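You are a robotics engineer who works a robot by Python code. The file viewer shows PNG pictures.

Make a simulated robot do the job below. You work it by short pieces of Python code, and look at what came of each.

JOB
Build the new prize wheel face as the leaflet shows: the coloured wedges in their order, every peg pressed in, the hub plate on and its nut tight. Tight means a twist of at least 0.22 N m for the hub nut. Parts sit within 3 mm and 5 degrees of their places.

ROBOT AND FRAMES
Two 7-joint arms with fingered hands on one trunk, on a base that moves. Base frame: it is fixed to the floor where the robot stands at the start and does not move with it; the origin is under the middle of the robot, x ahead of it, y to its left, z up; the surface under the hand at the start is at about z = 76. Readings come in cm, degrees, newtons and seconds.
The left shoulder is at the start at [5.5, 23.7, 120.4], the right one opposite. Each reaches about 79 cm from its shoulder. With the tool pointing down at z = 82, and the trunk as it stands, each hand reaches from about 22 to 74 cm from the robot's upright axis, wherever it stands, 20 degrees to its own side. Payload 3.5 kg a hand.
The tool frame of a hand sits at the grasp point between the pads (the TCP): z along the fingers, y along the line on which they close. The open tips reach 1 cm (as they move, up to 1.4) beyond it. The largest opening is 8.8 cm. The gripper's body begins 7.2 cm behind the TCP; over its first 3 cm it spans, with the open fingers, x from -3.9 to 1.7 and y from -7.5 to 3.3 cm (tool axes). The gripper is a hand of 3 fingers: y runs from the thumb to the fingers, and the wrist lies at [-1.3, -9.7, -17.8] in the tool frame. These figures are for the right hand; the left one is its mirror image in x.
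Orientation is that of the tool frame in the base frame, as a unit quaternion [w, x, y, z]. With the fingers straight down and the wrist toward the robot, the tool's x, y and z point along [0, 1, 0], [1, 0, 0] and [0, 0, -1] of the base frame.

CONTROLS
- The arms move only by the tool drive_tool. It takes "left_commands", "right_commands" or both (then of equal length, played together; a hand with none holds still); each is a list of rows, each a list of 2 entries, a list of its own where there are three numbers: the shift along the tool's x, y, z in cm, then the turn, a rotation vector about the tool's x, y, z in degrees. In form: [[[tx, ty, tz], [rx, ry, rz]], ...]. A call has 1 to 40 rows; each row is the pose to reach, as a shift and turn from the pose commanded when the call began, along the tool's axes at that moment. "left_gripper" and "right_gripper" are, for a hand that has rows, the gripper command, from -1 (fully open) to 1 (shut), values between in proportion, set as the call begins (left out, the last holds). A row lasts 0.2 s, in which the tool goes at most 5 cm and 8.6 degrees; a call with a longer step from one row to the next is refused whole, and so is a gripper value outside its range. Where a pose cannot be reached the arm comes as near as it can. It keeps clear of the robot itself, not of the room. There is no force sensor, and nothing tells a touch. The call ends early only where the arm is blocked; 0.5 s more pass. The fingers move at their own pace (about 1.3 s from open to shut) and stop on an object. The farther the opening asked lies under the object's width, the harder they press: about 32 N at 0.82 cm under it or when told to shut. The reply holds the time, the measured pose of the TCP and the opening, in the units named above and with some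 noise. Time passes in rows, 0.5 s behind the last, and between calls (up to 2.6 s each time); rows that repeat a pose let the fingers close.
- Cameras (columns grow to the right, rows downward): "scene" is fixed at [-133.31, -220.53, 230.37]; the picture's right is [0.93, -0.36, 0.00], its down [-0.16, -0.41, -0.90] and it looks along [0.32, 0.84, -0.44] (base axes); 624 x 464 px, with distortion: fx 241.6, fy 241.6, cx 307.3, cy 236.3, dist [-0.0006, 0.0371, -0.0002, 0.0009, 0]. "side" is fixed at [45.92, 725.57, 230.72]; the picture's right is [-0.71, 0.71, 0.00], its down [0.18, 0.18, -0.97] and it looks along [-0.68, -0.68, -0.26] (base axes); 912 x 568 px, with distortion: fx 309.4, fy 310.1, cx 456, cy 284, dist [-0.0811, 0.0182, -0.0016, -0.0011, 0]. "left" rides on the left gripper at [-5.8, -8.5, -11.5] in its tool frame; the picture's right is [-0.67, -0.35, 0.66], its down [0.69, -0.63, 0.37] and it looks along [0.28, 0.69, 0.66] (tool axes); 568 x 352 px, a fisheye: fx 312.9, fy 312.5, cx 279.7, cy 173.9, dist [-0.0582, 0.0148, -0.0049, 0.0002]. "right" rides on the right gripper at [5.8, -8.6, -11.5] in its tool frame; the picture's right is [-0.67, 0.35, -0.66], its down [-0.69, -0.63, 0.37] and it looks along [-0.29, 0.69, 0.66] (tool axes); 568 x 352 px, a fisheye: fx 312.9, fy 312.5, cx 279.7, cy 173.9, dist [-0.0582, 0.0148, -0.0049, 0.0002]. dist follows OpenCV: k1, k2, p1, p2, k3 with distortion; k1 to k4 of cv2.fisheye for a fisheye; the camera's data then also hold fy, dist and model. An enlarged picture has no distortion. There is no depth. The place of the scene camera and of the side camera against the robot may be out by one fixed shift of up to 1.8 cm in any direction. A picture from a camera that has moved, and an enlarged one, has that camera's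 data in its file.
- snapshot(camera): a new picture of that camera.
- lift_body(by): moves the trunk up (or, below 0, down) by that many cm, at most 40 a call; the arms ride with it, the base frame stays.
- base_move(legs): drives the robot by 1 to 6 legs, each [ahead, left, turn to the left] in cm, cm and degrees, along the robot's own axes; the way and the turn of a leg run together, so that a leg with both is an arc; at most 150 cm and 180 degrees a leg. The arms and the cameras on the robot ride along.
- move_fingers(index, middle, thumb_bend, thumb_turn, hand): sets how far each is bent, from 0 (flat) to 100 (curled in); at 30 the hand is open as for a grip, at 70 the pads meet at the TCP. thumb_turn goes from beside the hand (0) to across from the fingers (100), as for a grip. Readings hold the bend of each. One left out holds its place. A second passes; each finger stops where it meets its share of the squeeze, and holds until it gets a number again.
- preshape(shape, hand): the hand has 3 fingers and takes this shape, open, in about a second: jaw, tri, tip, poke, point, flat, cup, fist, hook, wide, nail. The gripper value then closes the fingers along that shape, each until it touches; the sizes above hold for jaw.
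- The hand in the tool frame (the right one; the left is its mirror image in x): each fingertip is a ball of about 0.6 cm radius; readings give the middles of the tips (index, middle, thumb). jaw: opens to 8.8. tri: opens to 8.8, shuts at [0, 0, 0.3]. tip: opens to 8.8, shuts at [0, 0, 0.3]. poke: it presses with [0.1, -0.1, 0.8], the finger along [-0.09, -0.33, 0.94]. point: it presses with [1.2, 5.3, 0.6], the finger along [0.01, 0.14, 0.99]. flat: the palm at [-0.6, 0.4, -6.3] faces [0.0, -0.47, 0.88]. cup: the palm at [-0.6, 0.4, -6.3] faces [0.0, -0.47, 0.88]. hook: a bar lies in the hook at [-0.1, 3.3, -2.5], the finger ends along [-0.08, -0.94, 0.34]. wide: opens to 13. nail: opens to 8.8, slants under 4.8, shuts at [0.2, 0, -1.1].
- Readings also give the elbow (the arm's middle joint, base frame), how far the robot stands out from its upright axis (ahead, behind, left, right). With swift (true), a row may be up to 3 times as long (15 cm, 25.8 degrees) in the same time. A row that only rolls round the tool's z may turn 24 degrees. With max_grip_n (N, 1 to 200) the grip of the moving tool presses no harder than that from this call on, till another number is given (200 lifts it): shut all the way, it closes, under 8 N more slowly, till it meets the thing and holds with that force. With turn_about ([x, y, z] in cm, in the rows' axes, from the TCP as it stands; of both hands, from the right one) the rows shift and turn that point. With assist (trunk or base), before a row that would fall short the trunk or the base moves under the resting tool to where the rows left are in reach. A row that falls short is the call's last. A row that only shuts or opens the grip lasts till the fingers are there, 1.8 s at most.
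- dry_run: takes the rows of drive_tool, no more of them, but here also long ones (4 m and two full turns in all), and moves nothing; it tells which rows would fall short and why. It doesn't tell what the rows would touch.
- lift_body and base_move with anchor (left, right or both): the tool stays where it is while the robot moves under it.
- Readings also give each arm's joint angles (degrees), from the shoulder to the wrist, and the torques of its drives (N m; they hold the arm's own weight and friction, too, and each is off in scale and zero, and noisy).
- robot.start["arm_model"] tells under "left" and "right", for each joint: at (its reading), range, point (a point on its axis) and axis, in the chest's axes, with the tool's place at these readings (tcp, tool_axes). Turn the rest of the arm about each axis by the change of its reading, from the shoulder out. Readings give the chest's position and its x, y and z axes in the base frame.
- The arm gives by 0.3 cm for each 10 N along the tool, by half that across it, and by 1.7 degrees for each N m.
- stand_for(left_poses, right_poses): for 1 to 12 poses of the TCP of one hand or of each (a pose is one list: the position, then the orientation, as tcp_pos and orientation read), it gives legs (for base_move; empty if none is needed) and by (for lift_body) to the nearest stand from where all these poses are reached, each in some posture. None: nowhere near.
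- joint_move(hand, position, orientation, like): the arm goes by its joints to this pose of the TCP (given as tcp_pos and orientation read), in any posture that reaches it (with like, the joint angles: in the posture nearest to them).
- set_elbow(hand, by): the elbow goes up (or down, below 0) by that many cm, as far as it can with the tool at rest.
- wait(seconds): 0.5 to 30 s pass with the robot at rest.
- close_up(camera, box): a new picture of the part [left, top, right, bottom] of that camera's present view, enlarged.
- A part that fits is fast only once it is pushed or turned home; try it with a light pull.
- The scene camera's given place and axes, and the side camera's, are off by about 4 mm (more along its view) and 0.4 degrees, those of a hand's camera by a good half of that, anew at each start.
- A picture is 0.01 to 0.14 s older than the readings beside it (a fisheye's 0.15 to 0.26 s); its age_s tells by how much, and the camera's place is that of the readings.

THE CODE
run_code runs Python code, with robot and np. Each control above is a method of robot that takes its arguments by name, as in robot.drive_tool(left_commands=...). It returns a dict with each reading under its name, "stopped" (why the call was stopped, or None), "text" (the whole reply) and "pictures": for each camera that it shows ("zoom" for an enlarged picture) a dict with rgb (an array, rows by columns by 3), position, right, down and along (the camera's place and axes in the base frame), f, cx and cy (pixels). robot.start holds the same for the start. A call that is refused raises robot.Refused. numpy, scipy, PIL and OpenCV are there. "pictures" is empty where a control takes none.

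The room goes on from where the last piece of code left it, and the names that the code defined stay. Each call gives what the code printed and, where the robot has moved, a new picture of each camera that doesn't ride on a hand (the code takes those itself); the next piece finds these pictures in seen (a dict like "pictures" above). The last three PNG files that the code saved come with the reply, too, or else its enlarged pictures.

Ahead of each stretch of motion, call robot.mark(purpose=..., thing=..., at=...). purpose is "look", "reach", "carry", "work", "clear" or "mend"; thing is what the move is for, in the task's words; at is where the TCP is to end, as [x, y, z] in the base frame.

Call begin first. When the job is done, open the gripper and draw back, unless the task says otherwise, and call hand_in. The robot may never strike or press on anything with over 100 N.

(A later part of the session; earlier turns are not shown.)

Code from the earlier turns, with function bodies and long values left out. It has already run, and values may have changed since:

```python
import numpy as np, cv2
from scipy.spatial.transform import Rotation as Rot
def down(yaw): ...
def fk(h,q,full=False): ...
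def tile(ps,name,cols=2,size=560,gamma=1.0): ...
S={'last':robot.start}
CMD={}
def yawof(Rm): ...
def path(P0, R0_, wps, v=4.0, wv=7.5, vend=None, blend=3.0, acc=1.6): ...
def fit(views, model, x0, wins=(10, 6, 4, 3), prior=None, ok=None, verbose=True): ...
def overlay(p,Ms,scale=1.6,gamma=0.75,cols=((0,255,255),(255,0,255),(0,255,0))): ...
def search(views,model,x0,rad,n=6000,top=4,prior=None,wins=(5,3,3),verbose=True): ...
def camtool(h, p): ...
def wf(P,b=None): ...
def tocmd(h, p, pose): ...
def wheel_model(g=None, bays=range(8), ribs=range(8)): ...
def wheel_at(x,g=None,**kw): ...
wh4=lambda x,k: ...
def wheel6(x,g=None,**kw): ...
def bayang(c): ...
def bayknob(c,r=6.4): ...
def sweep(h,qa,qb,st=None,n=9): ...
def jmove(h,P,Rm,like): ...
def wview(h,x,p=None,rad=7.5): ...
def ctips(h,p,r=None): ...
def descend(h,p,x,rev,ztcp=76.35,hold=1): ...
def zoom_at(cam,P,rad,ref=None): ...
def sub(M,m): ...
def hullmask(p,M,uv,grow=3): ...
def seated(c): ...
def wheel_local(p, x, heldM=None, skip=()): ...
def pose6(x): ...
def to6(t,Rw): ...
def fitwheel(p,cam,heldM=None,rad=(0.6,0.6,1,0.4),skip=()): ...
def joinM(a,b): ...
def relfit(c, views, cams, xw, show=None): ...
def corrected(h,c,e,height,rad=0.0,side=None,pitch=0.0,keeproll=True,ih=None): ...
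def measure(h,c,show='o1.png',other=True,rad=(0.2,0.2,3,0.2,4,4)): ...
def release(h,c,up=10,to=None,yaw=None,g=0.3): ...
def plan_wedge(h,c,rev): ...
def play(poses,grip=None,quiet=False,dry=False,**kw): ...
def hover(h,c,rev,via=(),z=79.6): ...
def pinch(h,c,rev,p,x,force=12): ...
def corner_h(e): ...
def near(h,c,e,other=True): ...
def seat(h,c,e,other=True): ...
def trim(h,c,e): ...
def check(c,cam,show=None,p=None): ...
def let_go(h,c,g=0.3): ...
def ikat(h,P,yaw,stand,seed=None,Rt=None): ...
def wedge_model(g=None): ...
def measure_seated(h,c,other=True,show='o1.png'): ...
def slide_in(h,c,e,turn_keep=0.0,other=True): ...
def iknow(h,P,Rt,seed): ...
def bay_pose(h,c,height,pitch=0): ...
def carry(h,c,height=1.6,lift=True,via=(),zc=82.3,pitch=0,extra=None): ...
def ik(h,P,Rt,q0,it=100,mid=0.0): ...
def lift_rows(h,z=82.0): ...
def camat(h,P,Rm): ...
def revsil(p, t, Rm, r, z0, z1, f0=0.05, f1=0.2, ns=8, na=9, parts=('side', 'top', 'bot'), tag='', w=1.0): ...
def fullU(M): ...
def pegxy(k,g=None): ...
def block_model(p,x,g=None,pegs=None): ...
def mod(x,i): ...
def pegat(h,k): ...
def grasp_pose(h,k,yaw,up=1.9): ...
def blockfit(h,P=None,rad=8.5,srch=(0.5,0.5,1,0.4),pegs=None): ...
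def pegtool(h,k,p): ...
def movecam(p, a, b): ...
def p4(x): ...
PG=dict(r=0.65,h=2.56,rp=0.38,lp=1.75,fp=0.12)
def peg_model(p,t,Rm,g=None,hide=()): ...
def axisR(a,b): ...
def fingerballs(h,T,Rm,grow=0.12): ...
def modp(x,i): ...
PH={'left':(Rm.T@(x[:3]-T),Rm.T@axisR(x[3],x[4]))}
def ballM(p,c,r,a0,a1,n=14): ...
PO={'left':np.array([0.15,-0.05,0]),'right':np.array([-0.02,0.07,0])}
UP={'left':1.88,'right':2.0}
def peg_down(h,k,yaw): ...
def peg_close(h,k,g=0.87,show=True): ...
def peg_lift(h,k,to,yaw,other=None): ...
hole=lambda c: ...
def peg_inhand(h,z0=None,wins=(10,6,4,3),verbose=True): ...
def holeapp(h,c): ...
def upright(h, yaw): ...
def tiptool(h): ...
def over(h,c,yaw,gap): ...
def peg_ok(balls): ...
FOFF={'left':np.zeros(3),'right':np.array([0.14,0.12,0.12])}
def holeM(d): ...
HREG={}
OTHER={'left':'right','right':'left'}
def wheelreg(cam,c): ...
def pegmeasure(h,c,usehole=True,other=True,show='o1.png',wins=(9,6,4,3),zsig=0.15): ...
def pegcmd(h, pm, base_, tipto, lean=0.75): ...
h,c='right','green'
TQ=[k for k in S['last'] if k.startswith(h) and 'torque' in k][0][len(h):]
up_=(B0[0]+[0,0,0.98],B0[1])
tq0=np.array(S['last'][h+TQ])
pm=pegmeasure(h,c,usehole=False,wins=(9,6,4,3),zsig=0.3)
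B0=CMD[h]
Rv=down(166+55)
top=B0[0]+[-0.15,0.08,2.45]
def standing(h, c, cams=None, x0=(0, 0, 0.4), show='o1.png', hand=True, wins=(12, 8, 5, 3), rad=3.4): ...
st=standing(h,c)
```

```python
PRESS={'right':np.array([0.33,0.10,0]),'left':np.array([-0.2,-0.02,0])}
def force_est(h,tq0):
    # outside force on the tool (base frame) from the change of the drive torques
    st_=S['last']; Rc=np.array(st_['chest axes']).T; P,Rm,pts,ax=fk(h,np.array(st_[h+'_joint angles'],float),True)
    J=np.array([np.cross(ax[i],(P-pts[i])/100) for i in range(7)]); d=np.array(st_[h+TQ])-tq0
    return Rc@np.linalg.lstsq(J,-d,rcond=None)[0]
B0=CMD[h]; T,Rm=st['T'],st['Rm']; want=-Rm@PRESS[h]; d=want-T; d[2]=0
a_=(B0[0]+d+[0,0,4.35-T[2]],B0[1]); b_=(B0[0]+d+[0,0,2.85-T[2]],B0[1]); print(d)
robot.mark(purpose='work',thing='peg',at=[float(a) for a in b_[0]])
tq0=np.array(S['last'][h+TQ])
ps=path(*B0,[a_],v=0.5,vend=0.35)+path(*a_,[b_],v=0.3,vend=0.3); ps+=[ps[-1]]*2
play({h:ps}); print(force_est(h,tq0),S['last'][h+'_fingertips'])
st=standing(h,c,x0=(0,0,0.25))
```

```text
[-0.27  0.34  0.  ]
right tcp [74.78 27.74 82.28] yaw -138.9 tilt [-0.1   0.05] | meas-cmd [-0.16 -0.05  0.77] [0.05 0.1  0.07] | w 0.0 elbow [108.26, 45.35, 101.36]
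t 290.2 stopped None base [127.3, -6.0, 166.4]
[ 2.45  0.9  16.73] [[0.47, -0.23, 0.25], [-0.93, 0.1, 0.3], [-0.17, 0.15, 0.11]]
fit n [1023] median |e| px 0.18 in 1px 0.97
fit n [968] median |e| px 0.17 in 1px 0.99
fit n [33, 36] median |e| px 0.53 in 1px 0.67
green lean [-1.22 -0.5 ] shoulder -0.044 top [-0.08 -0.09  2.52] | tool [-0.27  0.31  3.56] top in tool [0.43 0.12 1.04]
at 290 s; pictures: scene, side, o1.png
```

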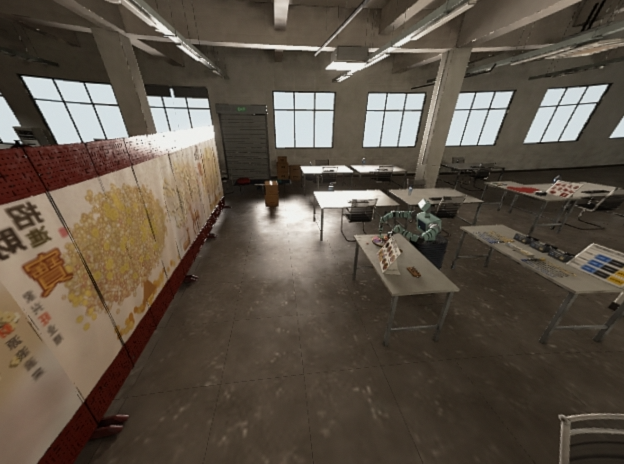

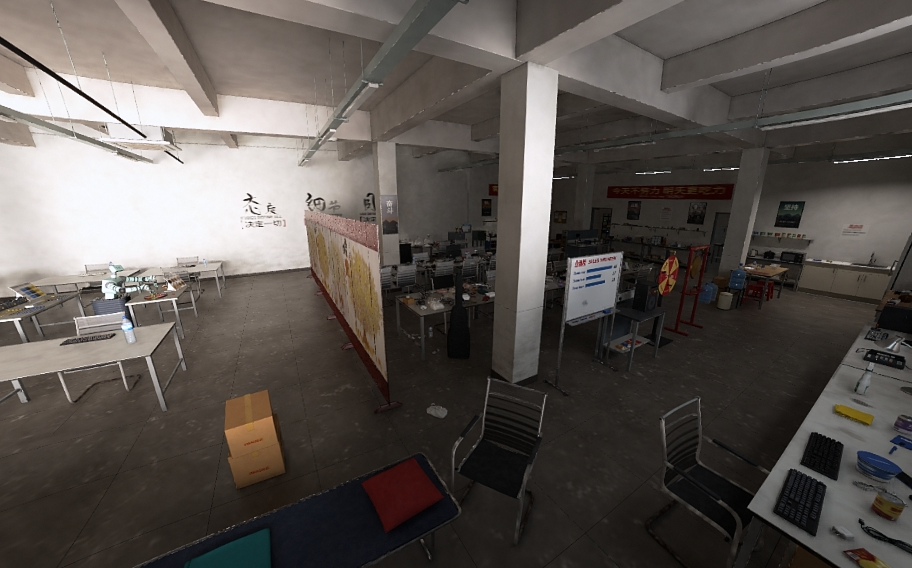

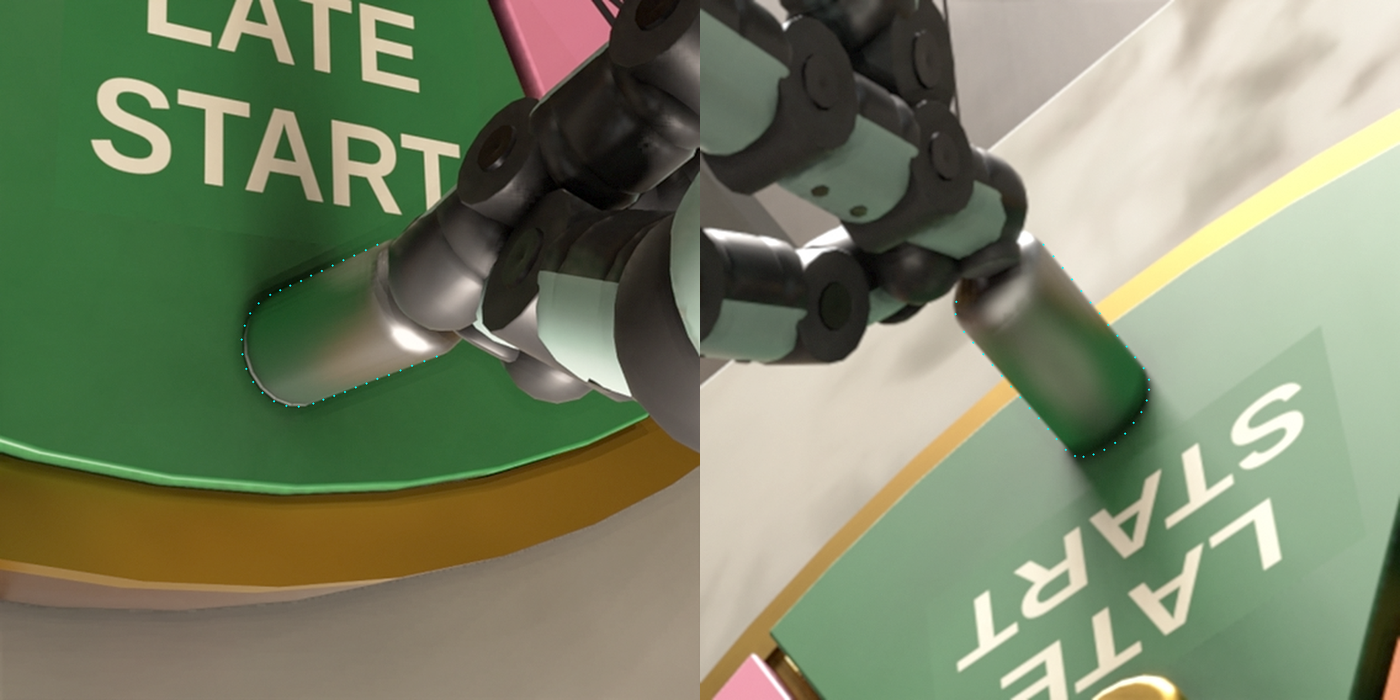

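```python
def pullcheck(h,c,st):
    P,Rm=CMD[h]; T=st['T']; Pm=P+[0,0,T[2]-2.85]      # command at which the tool stands at T without load
    d=-st['Rm']@PO[h]-T+np.r_[st['x'][3:5],0]; d[2]=0
    a_=(Pm+[0,0,0.45],Rm); b_=(Pm+d+[0,0,0.45],Rm); g_=(Pm+d+[0,0,UP[h]+0.1-T[2]],Rm)
    robot.mark(purpose='work',thing='peg',at=[float(a) for a in g_[0]])
    play({h:path(P,Rm,[a_],v=0.7,vend=0.6)},quiet=True)
    play({h:[b_]+path(*b_,[g_],v=0.8,vend=0.5)},{h:0.5},quiet=True)
    play({h:[g_]},{h:0.87},max_grip_n=24,quiet=True); tq0=np.array(S['last'][h+TQ])
    u_=(g_[0]+[0,0,0.25],Rm); play({h:[(g_[0]+[0,0,0.13],Rm),u_,u_]}); print('force',force_est(h,tq0),S['last'][h+'_fingertips'])
    return standing(h,c,x0=(0,0,0.1))
st=pullcheck(h,c,st)
```

```text
right tcp [75.34 27.49 80.68] yaw -138.9 tilt [0.26 0.01] | meas-cmd [ 0.08  0.04 -0.33] [ 0.01 -0.26  0.07] | w 0.82 elbow [108.92, 45.81, 100.71]
t 295.0 stopped None base [127.3, -6.0, 166.4]
force [ 1.59  1.07 -0.75] [[0.43, 0.95, 0.23], [-0.88, 1.0, 0.2], [-0.02, -0.84, 0.11]]
fit n [927] median |e| px 0.17 in 1px 0.98
fit n [973] median |e| px 0.18 in 1px 0.99
fit n [21, 24] median |e| px 0.32 in 1px 0.69
green lean [-3.28 -1.13] shoulder -0.091 top [-0.19 -0.08  2.46] | tool [0.19 0.22 2.11] top in tool [-0.03  0.48 -0.35]
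at 295 s; pictures: scene, side, o1.png
```

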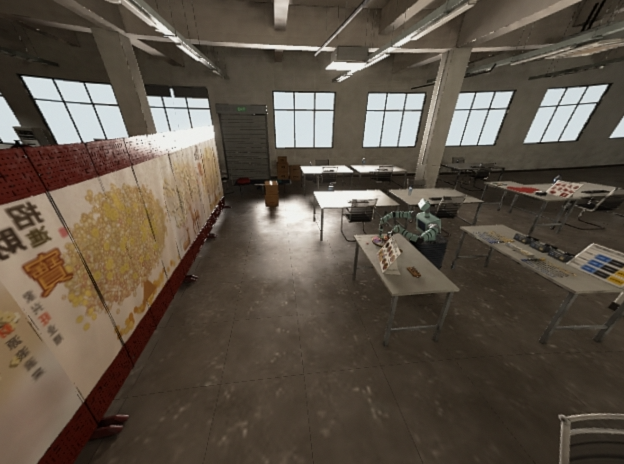

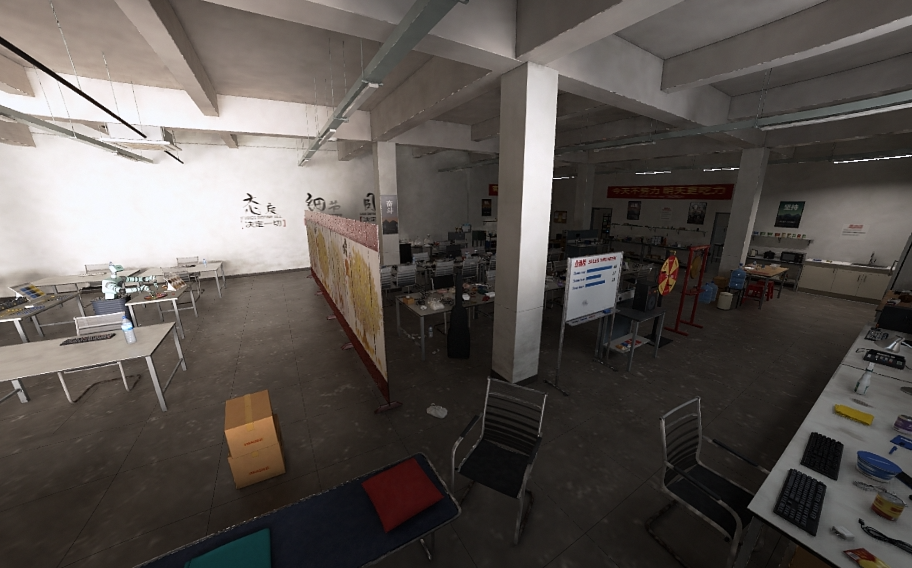

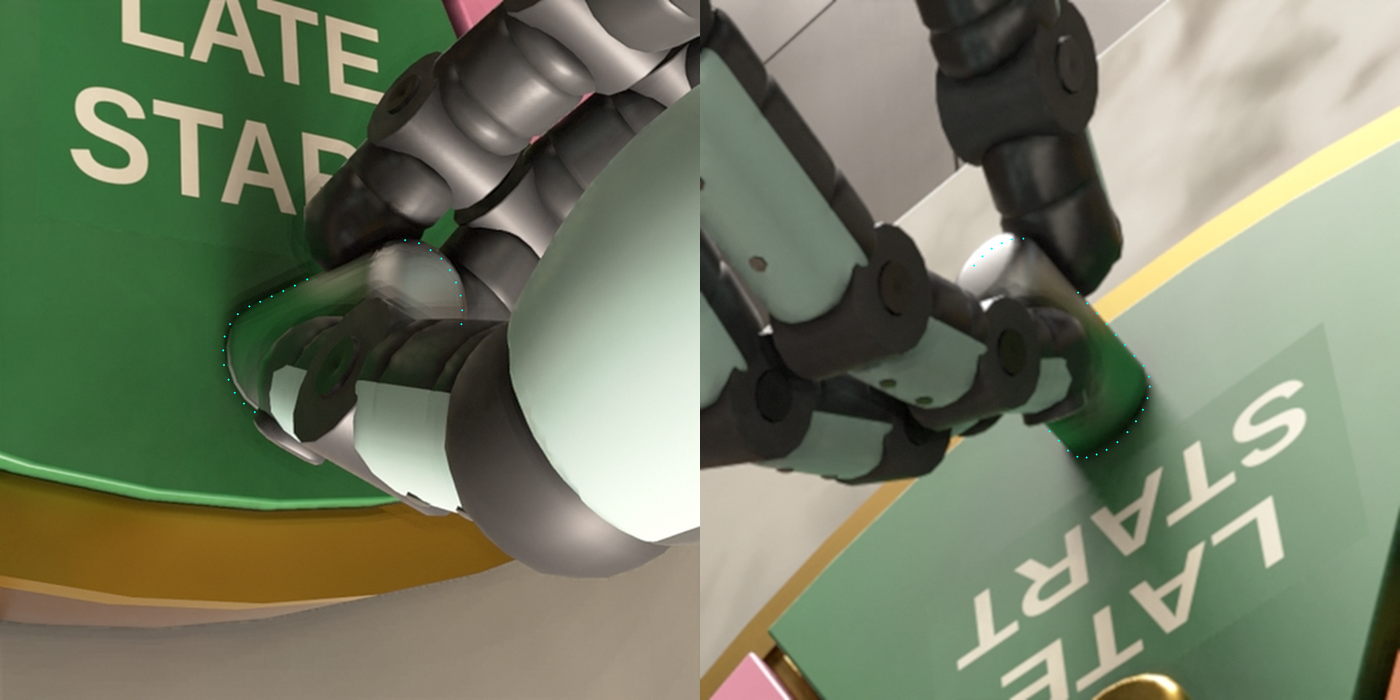

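```python
PEGGED=['green']
def hover_peg(h,c,yaw,otherto=None,otheryaw=None,og=None,via=None):
    o=OTHER[h]; P_,R_=over(h,c,yaw,1.3)
    robot.mark(purpose='carry',thing='peg',at=[float(a) for a in P_-[0,0,2.4]])
    wps=[(P_,R_)] if np.linalg.norm((CMD[h][0]-P_)[:2])<1.5 else [(P_+[0,0,4.5],R_),(P_,R_)]
    ph=path(*CMD[h],(via or [])+wps,v=2.8,acc=1.1,blend=2); d={h:ph}
    if otherto is not None:
        Po=CMD[o][0]; d[o]=[CMD[o]]*(1 if og is not None else 0)+path(*CMD[o],[(np.r_[Po[:2],max(Po[2],87)],None),(otherto,down(otheryaw))],v=2.6,acc=1.1,blend=2)
    n=max(len(v) for v in d.values()); d[h]=ph+[ph[-1]]*(n+3-len(ph))
    r=play(d,dry=True)
    if 'every row is in reach' not in r['text']: raise RuntimeError(r['text'])
    play(d,None if og is None else {o:og})
robot.mark(purpose='clear',thing='peg',at=[float(a) for a in wf([56,-15,88])])
play({'right':[CMD['right']]},{'right':0.42},quiet=True)
hover_peg('left','red',166-55,wf([56,-15,88]),166+60)
h,c='left','red'; pm=pegmeasure(h,c)
```

```text
9 rows: every row is in reach
left tcp [68.92  1.76 83.65] yaw 110.9 tilt [-1.52 -1.21] | meas-cmd [ 0.01  0.05 -0.04] [-0.1   0.18 -0.13] | w 0.64 elbow [83.73, -33.5, 98.59]
right tcp [76.36 21.73 87.92] yaw -134.2 tilt [0.09 0.21] | meas-cmd [-0.04 -0.02 -0.08] [ 0.21 -0.09 -0.16] | w 2.43 elbow [106.65, 44.86, 103.68]
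t 298.2 stopped None base [127.3, -6.0, 166.4]
fit n [920] median |e| px 0.18 in 1px 0.99
fit n [896] median |e| px 0.16 in 1px 0.98
  wedge hole off left [-0.    0.02]
  wedge hole off right [-0.06  0.08]
fit n [39, 48] median |e| px 0.34 in 1px 0.82
left red tip [0.18 0.12 1.24] foot [0.17 0.11 2.8 ] lean [-0.39 -0.23] | in hand [ 0.12 -0.17  1.78] [ 2.3  -0.57]
at 298 s; pictures: scene, side, o1.png
```

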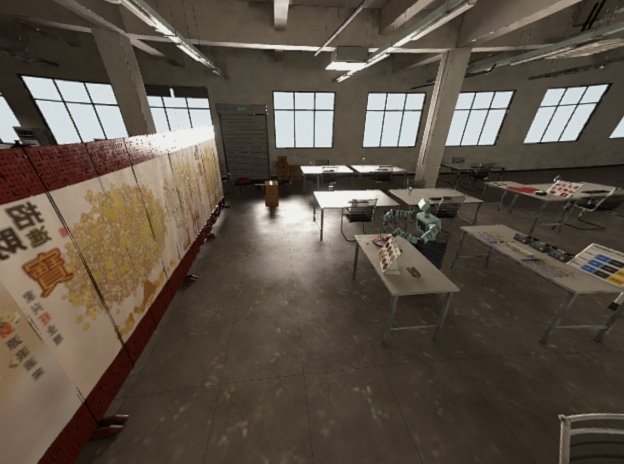

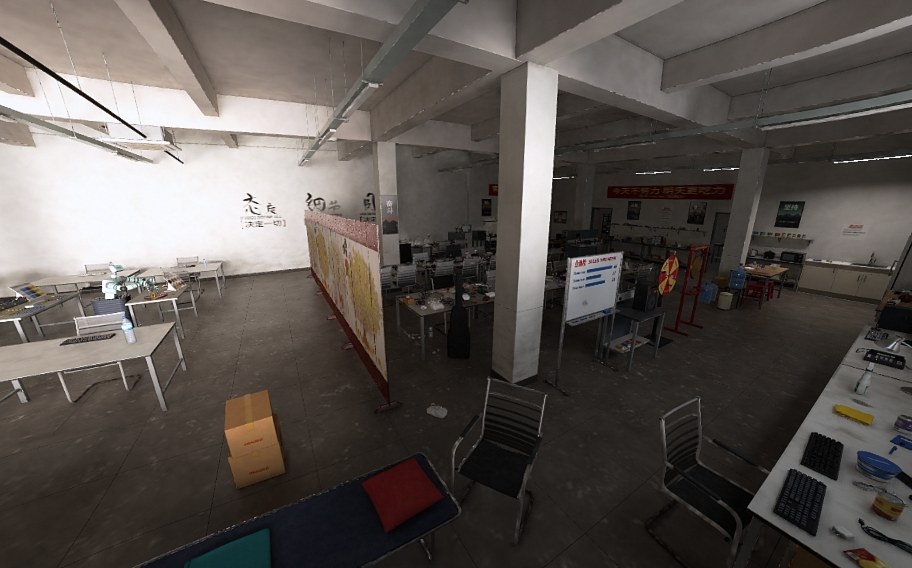

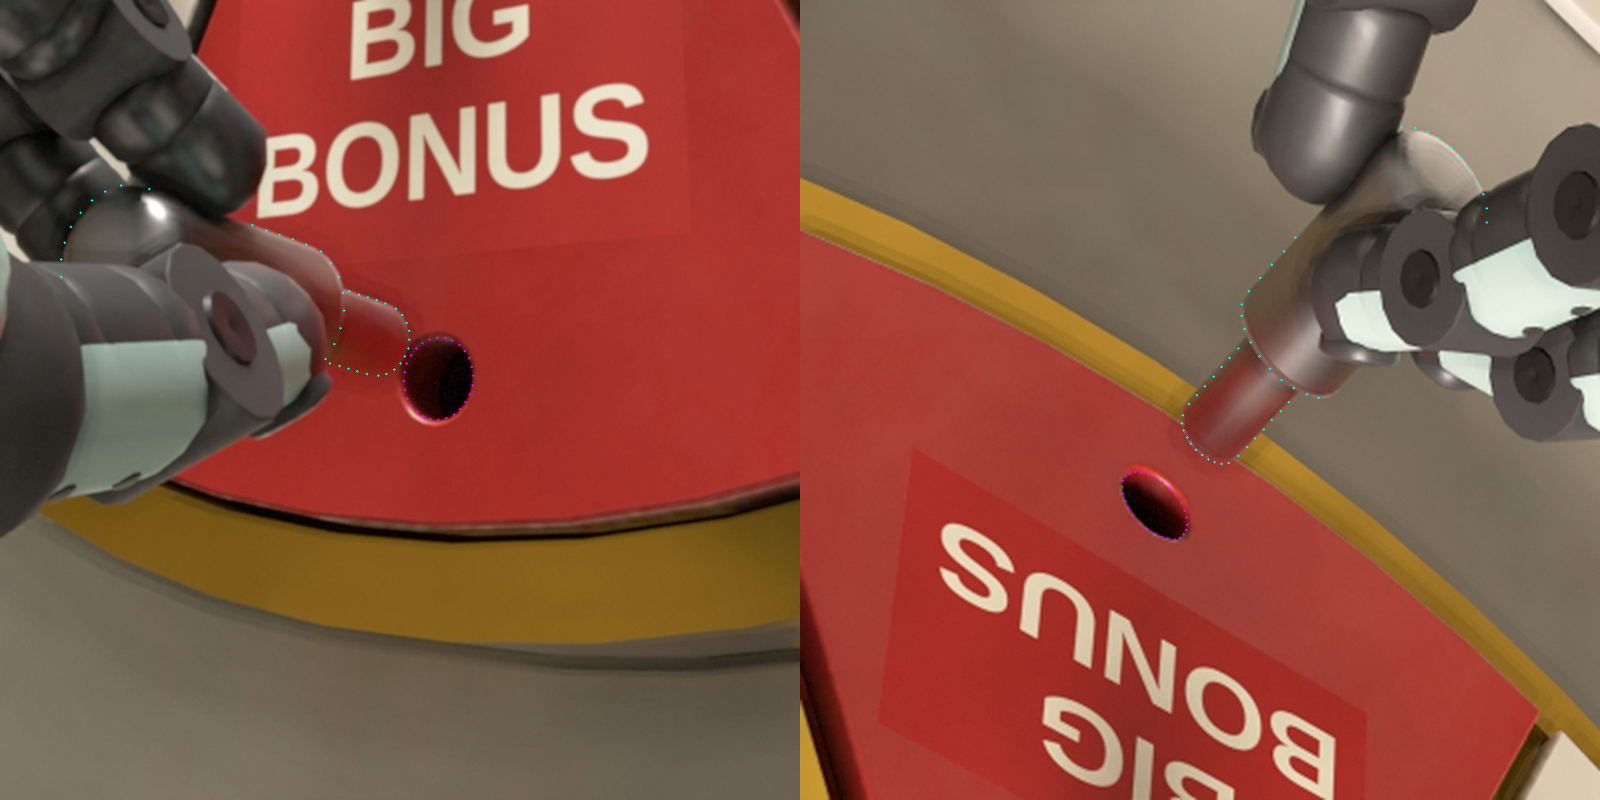

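```python
def peg_in(h,c,pm,depth=1.17):
    B0=CMD[h]; off=0.7*HREG[h,c]+0.3*HREG[OTHER[h],c]
    a_=pegcmd(h,pm,B0,np.r_[-0.3*off,0.45]); b_=pegcmd(h,pm,B0,np.r_[-0.4*off,-0.5]); d_=pegcmd(h,pm,B0,np.r_[-0.8*off,-depth])
    ps=path(*B0,[a_],v=0.5,vend=0.35)+[a_]+path(*a_,[b_,d_],v=0.35,vend=0.3,blend=0.1); ps+=[ps[-1]]
    play({h:ps}); return standing(h,c,x0=(0,0,0.6))
HREG['right',c]=0.5*(HREG['right',c]+HREG['left',c]); pm=pegmeasure(h,c,usehole=False,show=None)
st=peg_in(h,c,pm)
```

```text
fit n [921] median |e| px 0.19 in 1px 0.99
fit n [901] median |e| px 0.16 in 1px 0.98
fit n [37, 48] median |e| px 0.50 in 1px 0.64
left red tip [0.16 0.15 1.23] foot [0.15 0.14 2.79] lean [-0.24 -0.62] | in hand [ 0.13 -0.14  1.79] [ 2.32 -0.99]
left tcp [68.78  1.69 81.37] yaw 110.9 tilt [-1.69 -1.59] | meas-cmd [0.01 0.13 0.09] [-0.01  0.16 -0.13] | w 0.67 elbow [84.25, -33.42, 97.35]
t 300.2 stopped None base [127.3, -6.0, 166.4]
fit n [908] median |e| px 0.18 in 1px 0.99
fit n [897] median |e| px 0.16 in 1px 0.98
fit n [16, 28] median |e| px 0.29 in 1px 0.89
red lean [-2.52  1.93] shoulder 0.894 top [-0.2   0.15  3.45] | tool [0.1  0.35 2.44] top in tool [ 0.38 -0.1  -0.99]
at 300 s; pictures: scene, side, o1.png
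```

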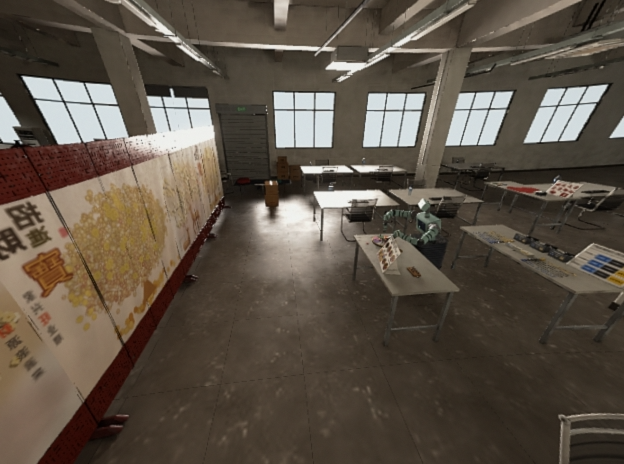

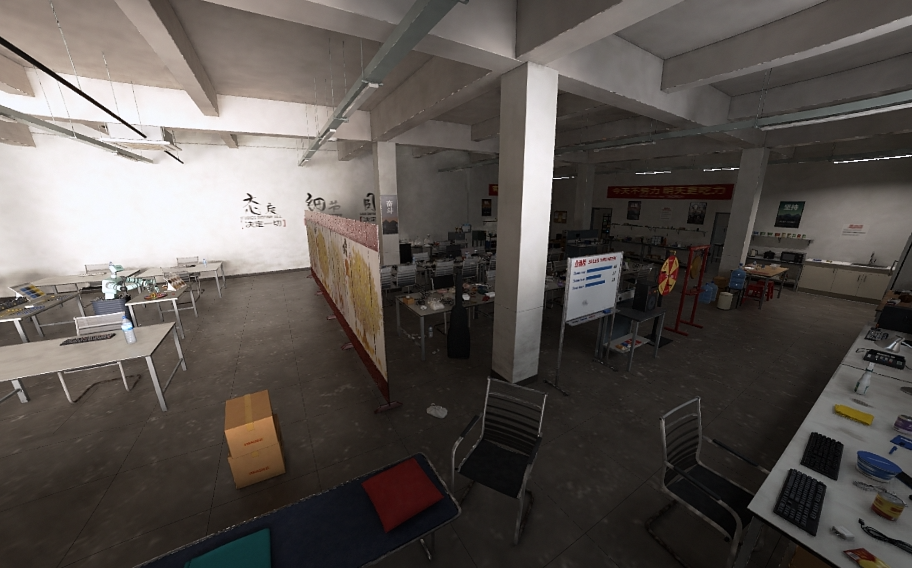

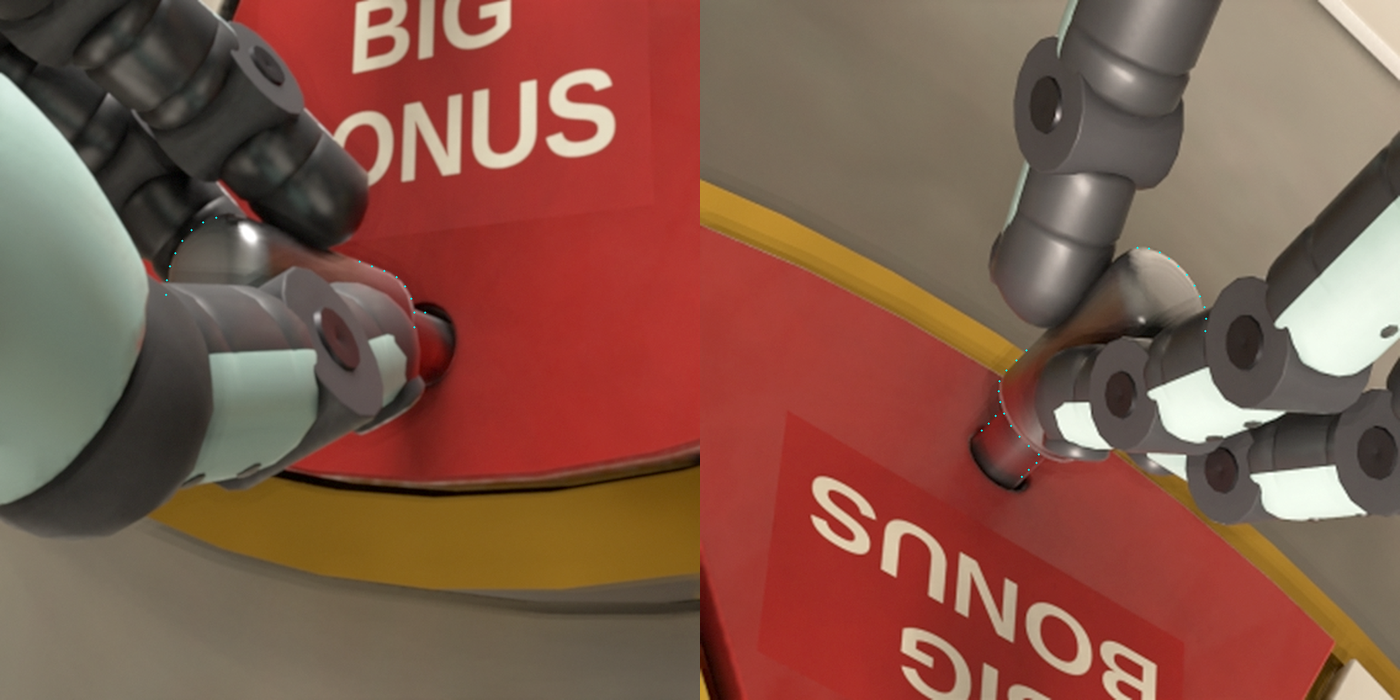

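```python
sv={k:HREG[k] for k in (('left',c),('right',c))}
HREG['left',c]=np.zeros(2); HREG['right',c]=np.zeros(2)
PH[h]=(np.array([0.15,-0.14,1.55]),PH[h][1])
pm=pegmeasure(h,c,usehole=False,zsig=0.3,show=None)
HREG.update(sv)
ims=[]
for cam in('left','right'):
    reg=wheelreg(cam,c); q=zoom_at(cam,reg[0]+[0,0,0.3],1.5); v=movecam(q,reg,(np.zeros(3),np.eye(3)))
    ims.append(overlay(v,[holeM([0,0]),peg_model(v,pm['foot'],Rot.from_rotvec(np.cross([0,0,1.],pm['ax'])).as_matrix())],gamma=0.6))
tile(ims,'o1.png',size=800)
```

```text
fit n [913] median |e| px 0.17 in 1px 0.99
fit n [895] median |e| px 0.17 in 1px 0.98
fit n [16, 28] median |e| px 0.28 in 1px 0.86
left red tip [-0.02  0.02 -0.67] foot [-0.09  0.07  0.89] lean [-2.49  1.85] | in hand [ 0.22 -0.18  1.56] [3.65 1.74]
fit n [909] median |e| px 0.17 in 1px 0.99
fit n [896] median |e| px 0.16 in 1px 0.98
at 300 s; pictures: o1.png
```

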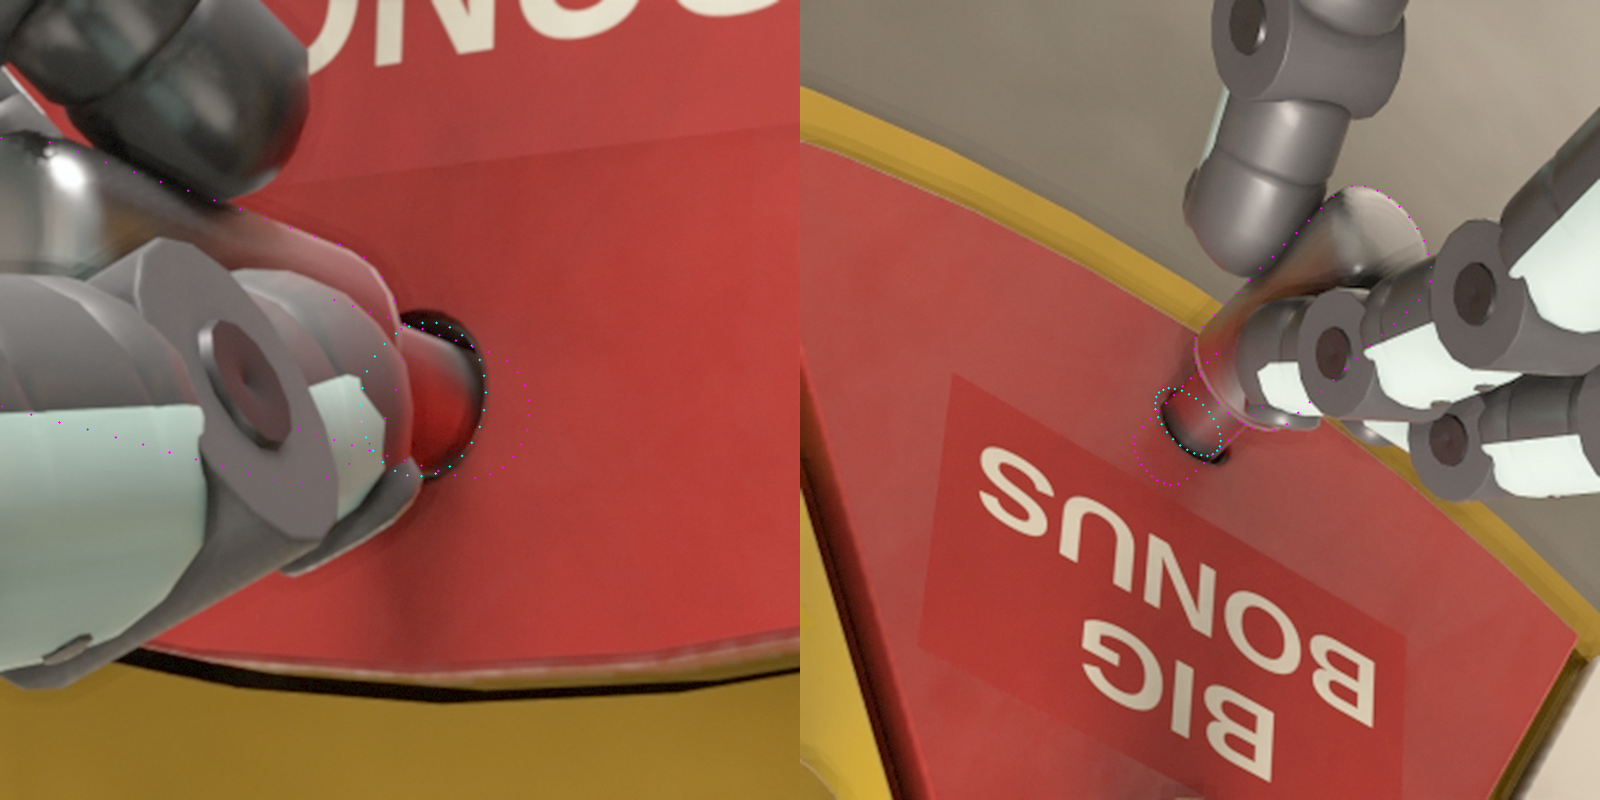

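```python
B0=CMD[h]; ps=[(B0[0]+[0.07,-0.06,0.0],B0[1]),(B0[0]+[0.13,-0.12,-0.1],B0[1]),(B0[0]+[0.12,-0.11,-0.3],B0[1])]; ps+=[ps[-1]]
play({h:ps}); st=standing(h,c,x0=(0,0,0.7))
```

```text
left tcp [68.85  1.55 80.96] yaw 110.9 tilt [-1.8  -1.61] | meas-cmd [-0.04  0.1  -0.02] [-0.04  0.28 -0.13] | w 0.65 elbow [84.25, -33.65, 97.0]
t 301.5 stopped None base [127.3, -6.0, 166.4]
fit n [891] median |e| px 0.17 in 1px 0.99
fit n [906] median |e| px 0.16 in 1px 0.98
fit n [12, 15] median |e| px 0.34 in 1px 0.78
red lean [-2.2   0.65] shoulder 0.666 top [-0.16  0.06  3.22] | tool [0.18 0.23 2.02] top in tool [ 0.42 -0.06 -1.19]
at 301 s; pictures: scene, side, o1.png
```

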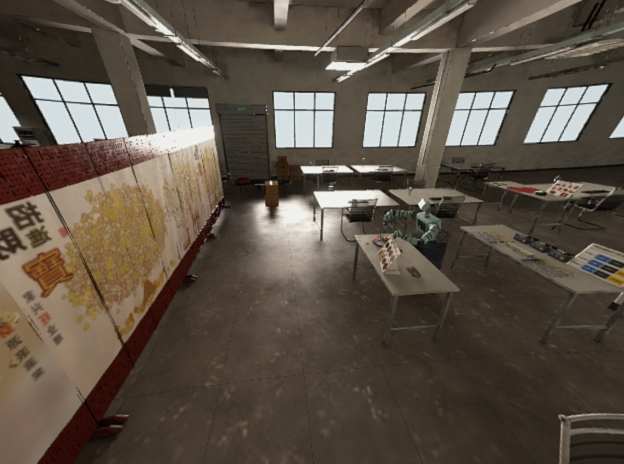

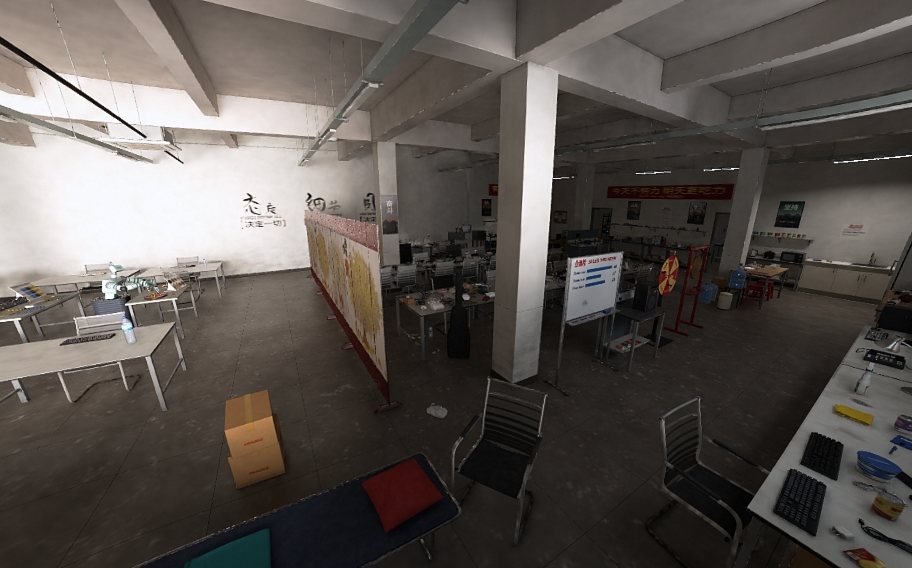

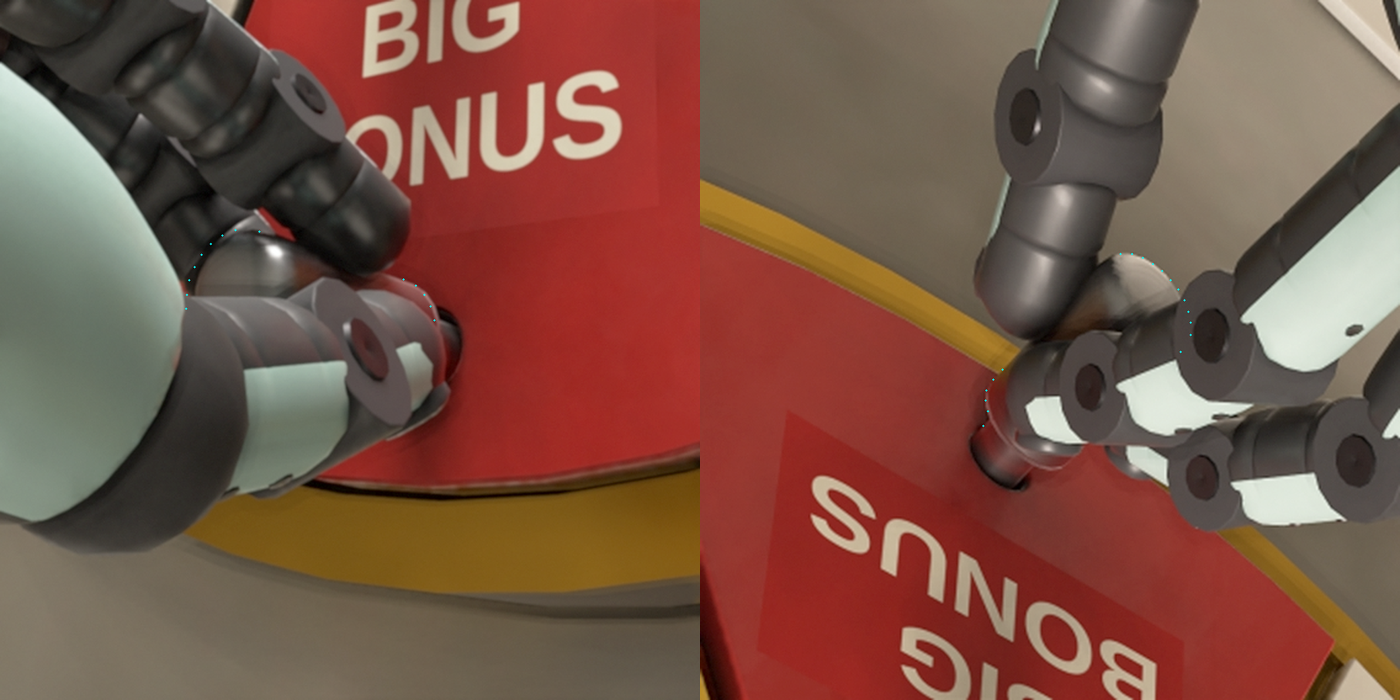

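```python
PRESS['left']=np.array([-0.23,-0.02,0]); CZ={'right':1.04,'left':0.92}
def peg_above(h,c,st):
    B0=CMD[h]; T=st['T']; Rv=down(yawof(B0[1])); Pm=B0[0]
    d=-Rv@PRESS[h]-T; topz=st['x'][2]+PG['h']; z=topz+CZ[h]+0.6
    up_=Pm+[0,0,z-T[2]]; end=up_+[d[0],d[1],0]
    robot.mark(purpose='work',thing='peg',at=[float(a) for a in end-[0,0,1.7]])
    play({h:[B0]+path(*B0,[(up_-[0,0,0.7],Rv),(end,Rv)],v=0.9,wv=1.5,blend=0.4)},{h:0.55},quiet=True)
    play({h:[CMD[h]]},{h:1.0},max_grip_n=32,quiet=True); print(S['last'][h+'_fingertips'])
    return standing(h,c,x0=(0,0,st['x'][2]),show='o2.png')
def peg_press(h,c,st,over=0.72):
    B0=CMD[h]; T,Rm=st['T'],st['Rm']; d=-Rm@PRESS[h]+np.r_[0.3*st['top'][:2],0]-T; d[2]=0; zs=PG['h']+CZ[h]
    a_=(B0[0]+d+[0,0,zs+st['x'][2]+0.2-T[2]],B0[1]); b_=(B0[0]+d+[0,0,zs-over-T[2]],B0[1]); tq0=np.array(S['last'][h+TQ])
    ps=path(*B0,[a_],v=0.5,vend=0.35)+path(*a_,[b_],v=0.33,vend=0.3); ps+=[ps[-1]]
    play({h:ps}); print('force',force_est(h,tq0),S['last'][h+'_fingertips'])
    s2=standing(h,c,x0=(0,0,0.2)); s2['cmdz']=zs-over; return s2
st=peg_above(h,c,st)
if abs(st['x'][0])<5 and abs(st['x'][1])<5 and st['x'][2]<0.8: st=peg_press(h,c,st)
```

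```text
[[-0.49, 0.16, 0.27], [0.9, 0.04, 0.26], [0.13, -0.01, 0.12]]
fit n [1000] median |e| px 0.17 in 1px 0.99
fit n [901] median |e| px 0.16 in 1px 0.98
fit n [28, 41] median |e| px 0.33 in 1px 0.94
red lean [-1.14 -0.56] shoulder 0.647 top [-0.11 -0.02  3.21] | tool [-0.2  -0.11  4.63] top in tool [-0.11  0.06  1.42]
left tcp [68.37  1.32 82.32] yaw 111.0 tilt [0.09 0.13] | meas-cmd [-0.06  0.12  0.48] [ 0.13 -0.09 -0.03] | w 0.0 elbow [84.2, -33.96, 97.25]
t 307.1 stopped None base [127.3, -6.0, 166.4]
force [ 0.81 -1.55 10.31] [[-0.52, -0.25, 0.17], [0.9, 0.04, 0.26], [0.06, 0.22, -0.04]]
fit n [1012] median |e| px 0.16 in 1px 0.98
fit n [892] median |e| px 0.15 in 1px 0.99
fit n [31, 33] median |e| px 0.32 in 1px 0.88
red lean [-0.05 -0.46] shoulder 0.051 top [-0.05 -0.05  2.61] | tool [-0.24 -0.09  3.28] top in tool [-0.2  -0.03  0.67]
at 307 s; pictures: scene, side, o2.png, o1.png
```

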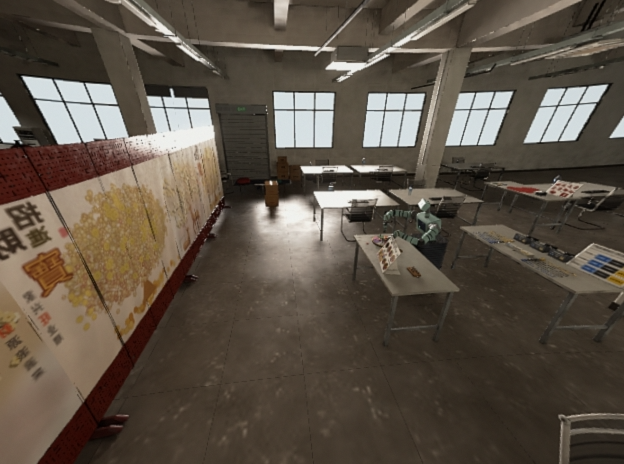

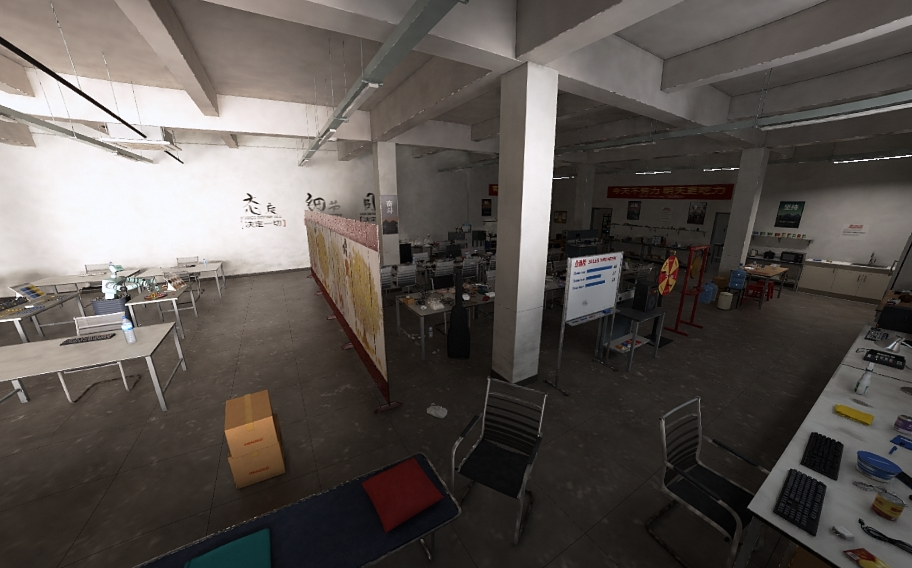

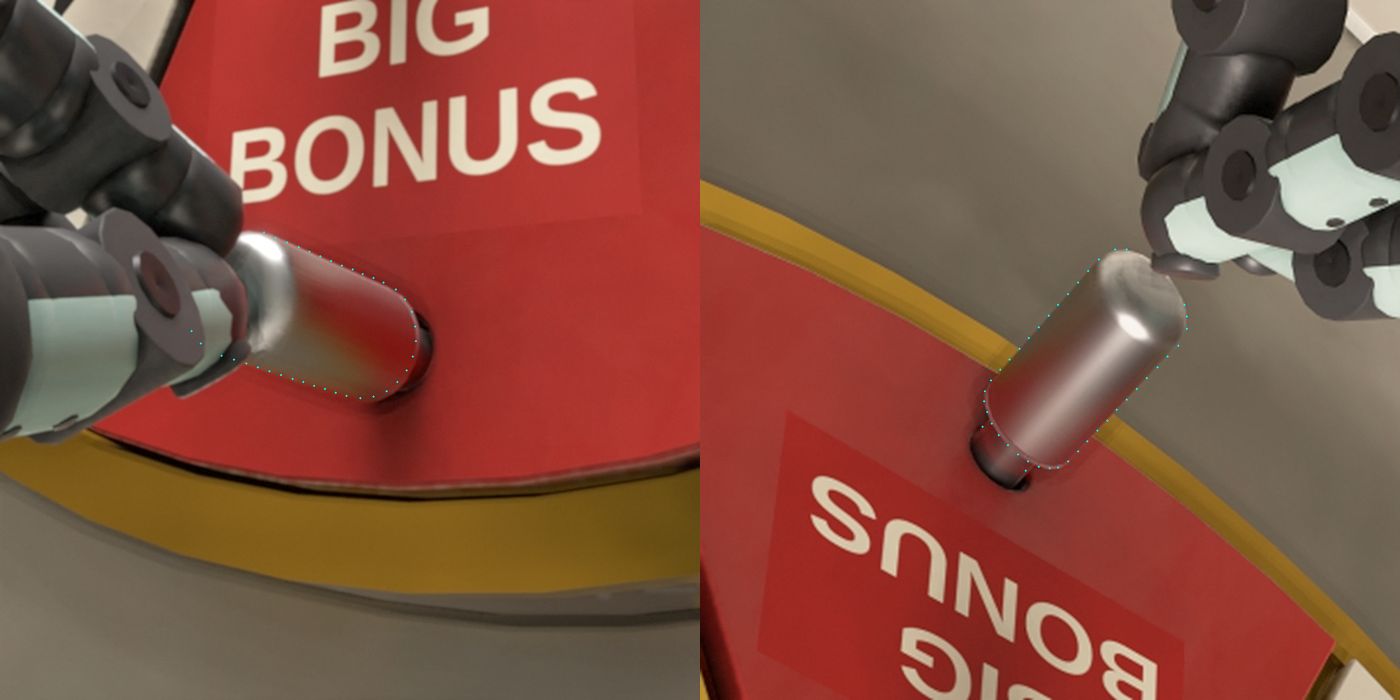

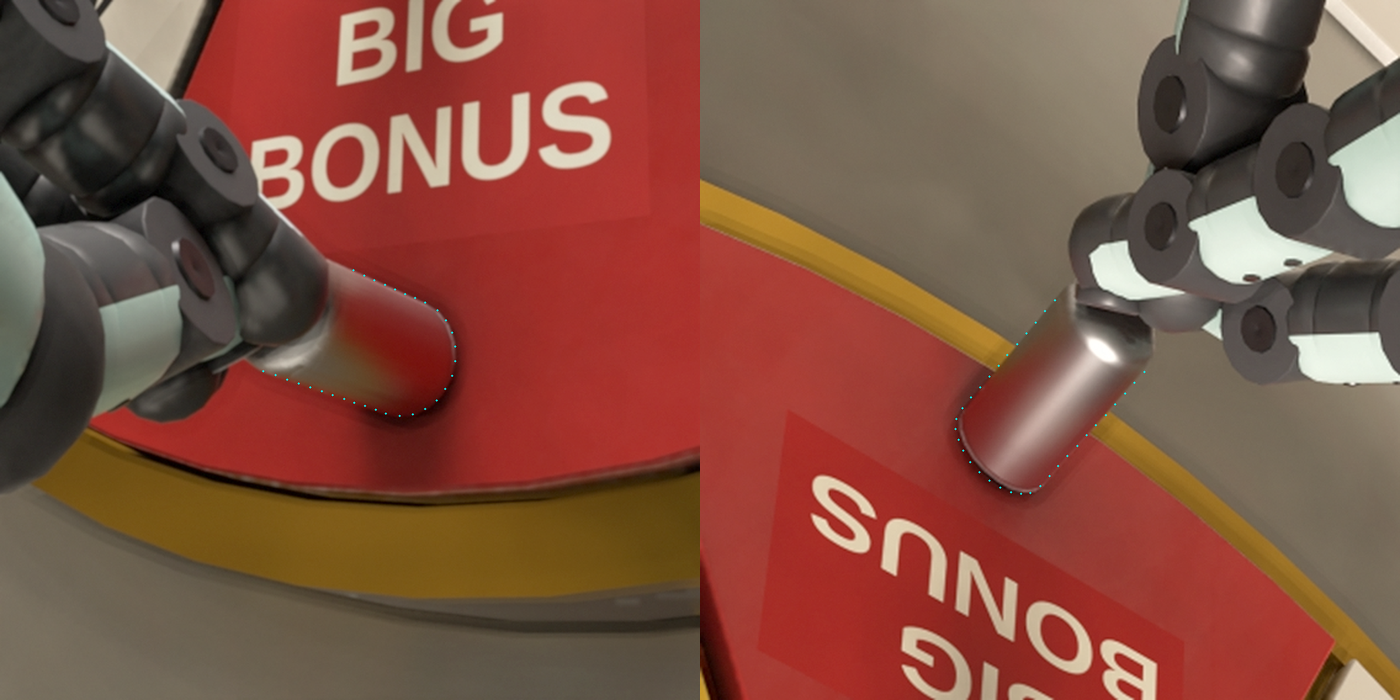

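```python
CZ['left']=0.68
B0=CMD[h]; ps=[(B0[0]-[0,0,0.2],B0[1]),(B0[0]-[0,0,0.38],B0[1])]; ps+=[ps[-1]]; tq0=np.array(S['last'][h+TQ])
play({h:ps}); print(force_est(h,tq0),S['last'][h+'_fingertips']); cz=st['cmdz']-0.38
st=standing(h,c,x0=(0,0,0.05)); st['cmdz']=cz
```

```text
left tcp [68.37  1.2  82.15] yaw 111.0 tilt [-0.04  0.23] | meas-cmd [-0.06 -0.    0.69] [ 0.23  0.04 -0.03] | w 0.0 elbow [84.37, -34.03, 97.74]
t 307.7 stopped None base [127.3, -6.0, 166.4]
[-1.3   1.04  6.16] [[-0.52, -0.25, 0.17], [0.9, 0.04, 0.26], [0.06, 0.22, -0.04]]
fit n [983] median |e| px 0.17 in 1px 0.98
fit n [899] median |e| px 0.15 in 1px 0.98
fit n [31, 33] median |e| px 0.40 in 1px 0.86
red lean [ 0.59 -0.33] shoulder 0.008 top [-0.02 -0.02  2.57] | tool [-0.23 -0.06  3.16] top in tool [-0.2  -0.04  0.59]
at 308 s; pictures: scene, side, o1.png
```

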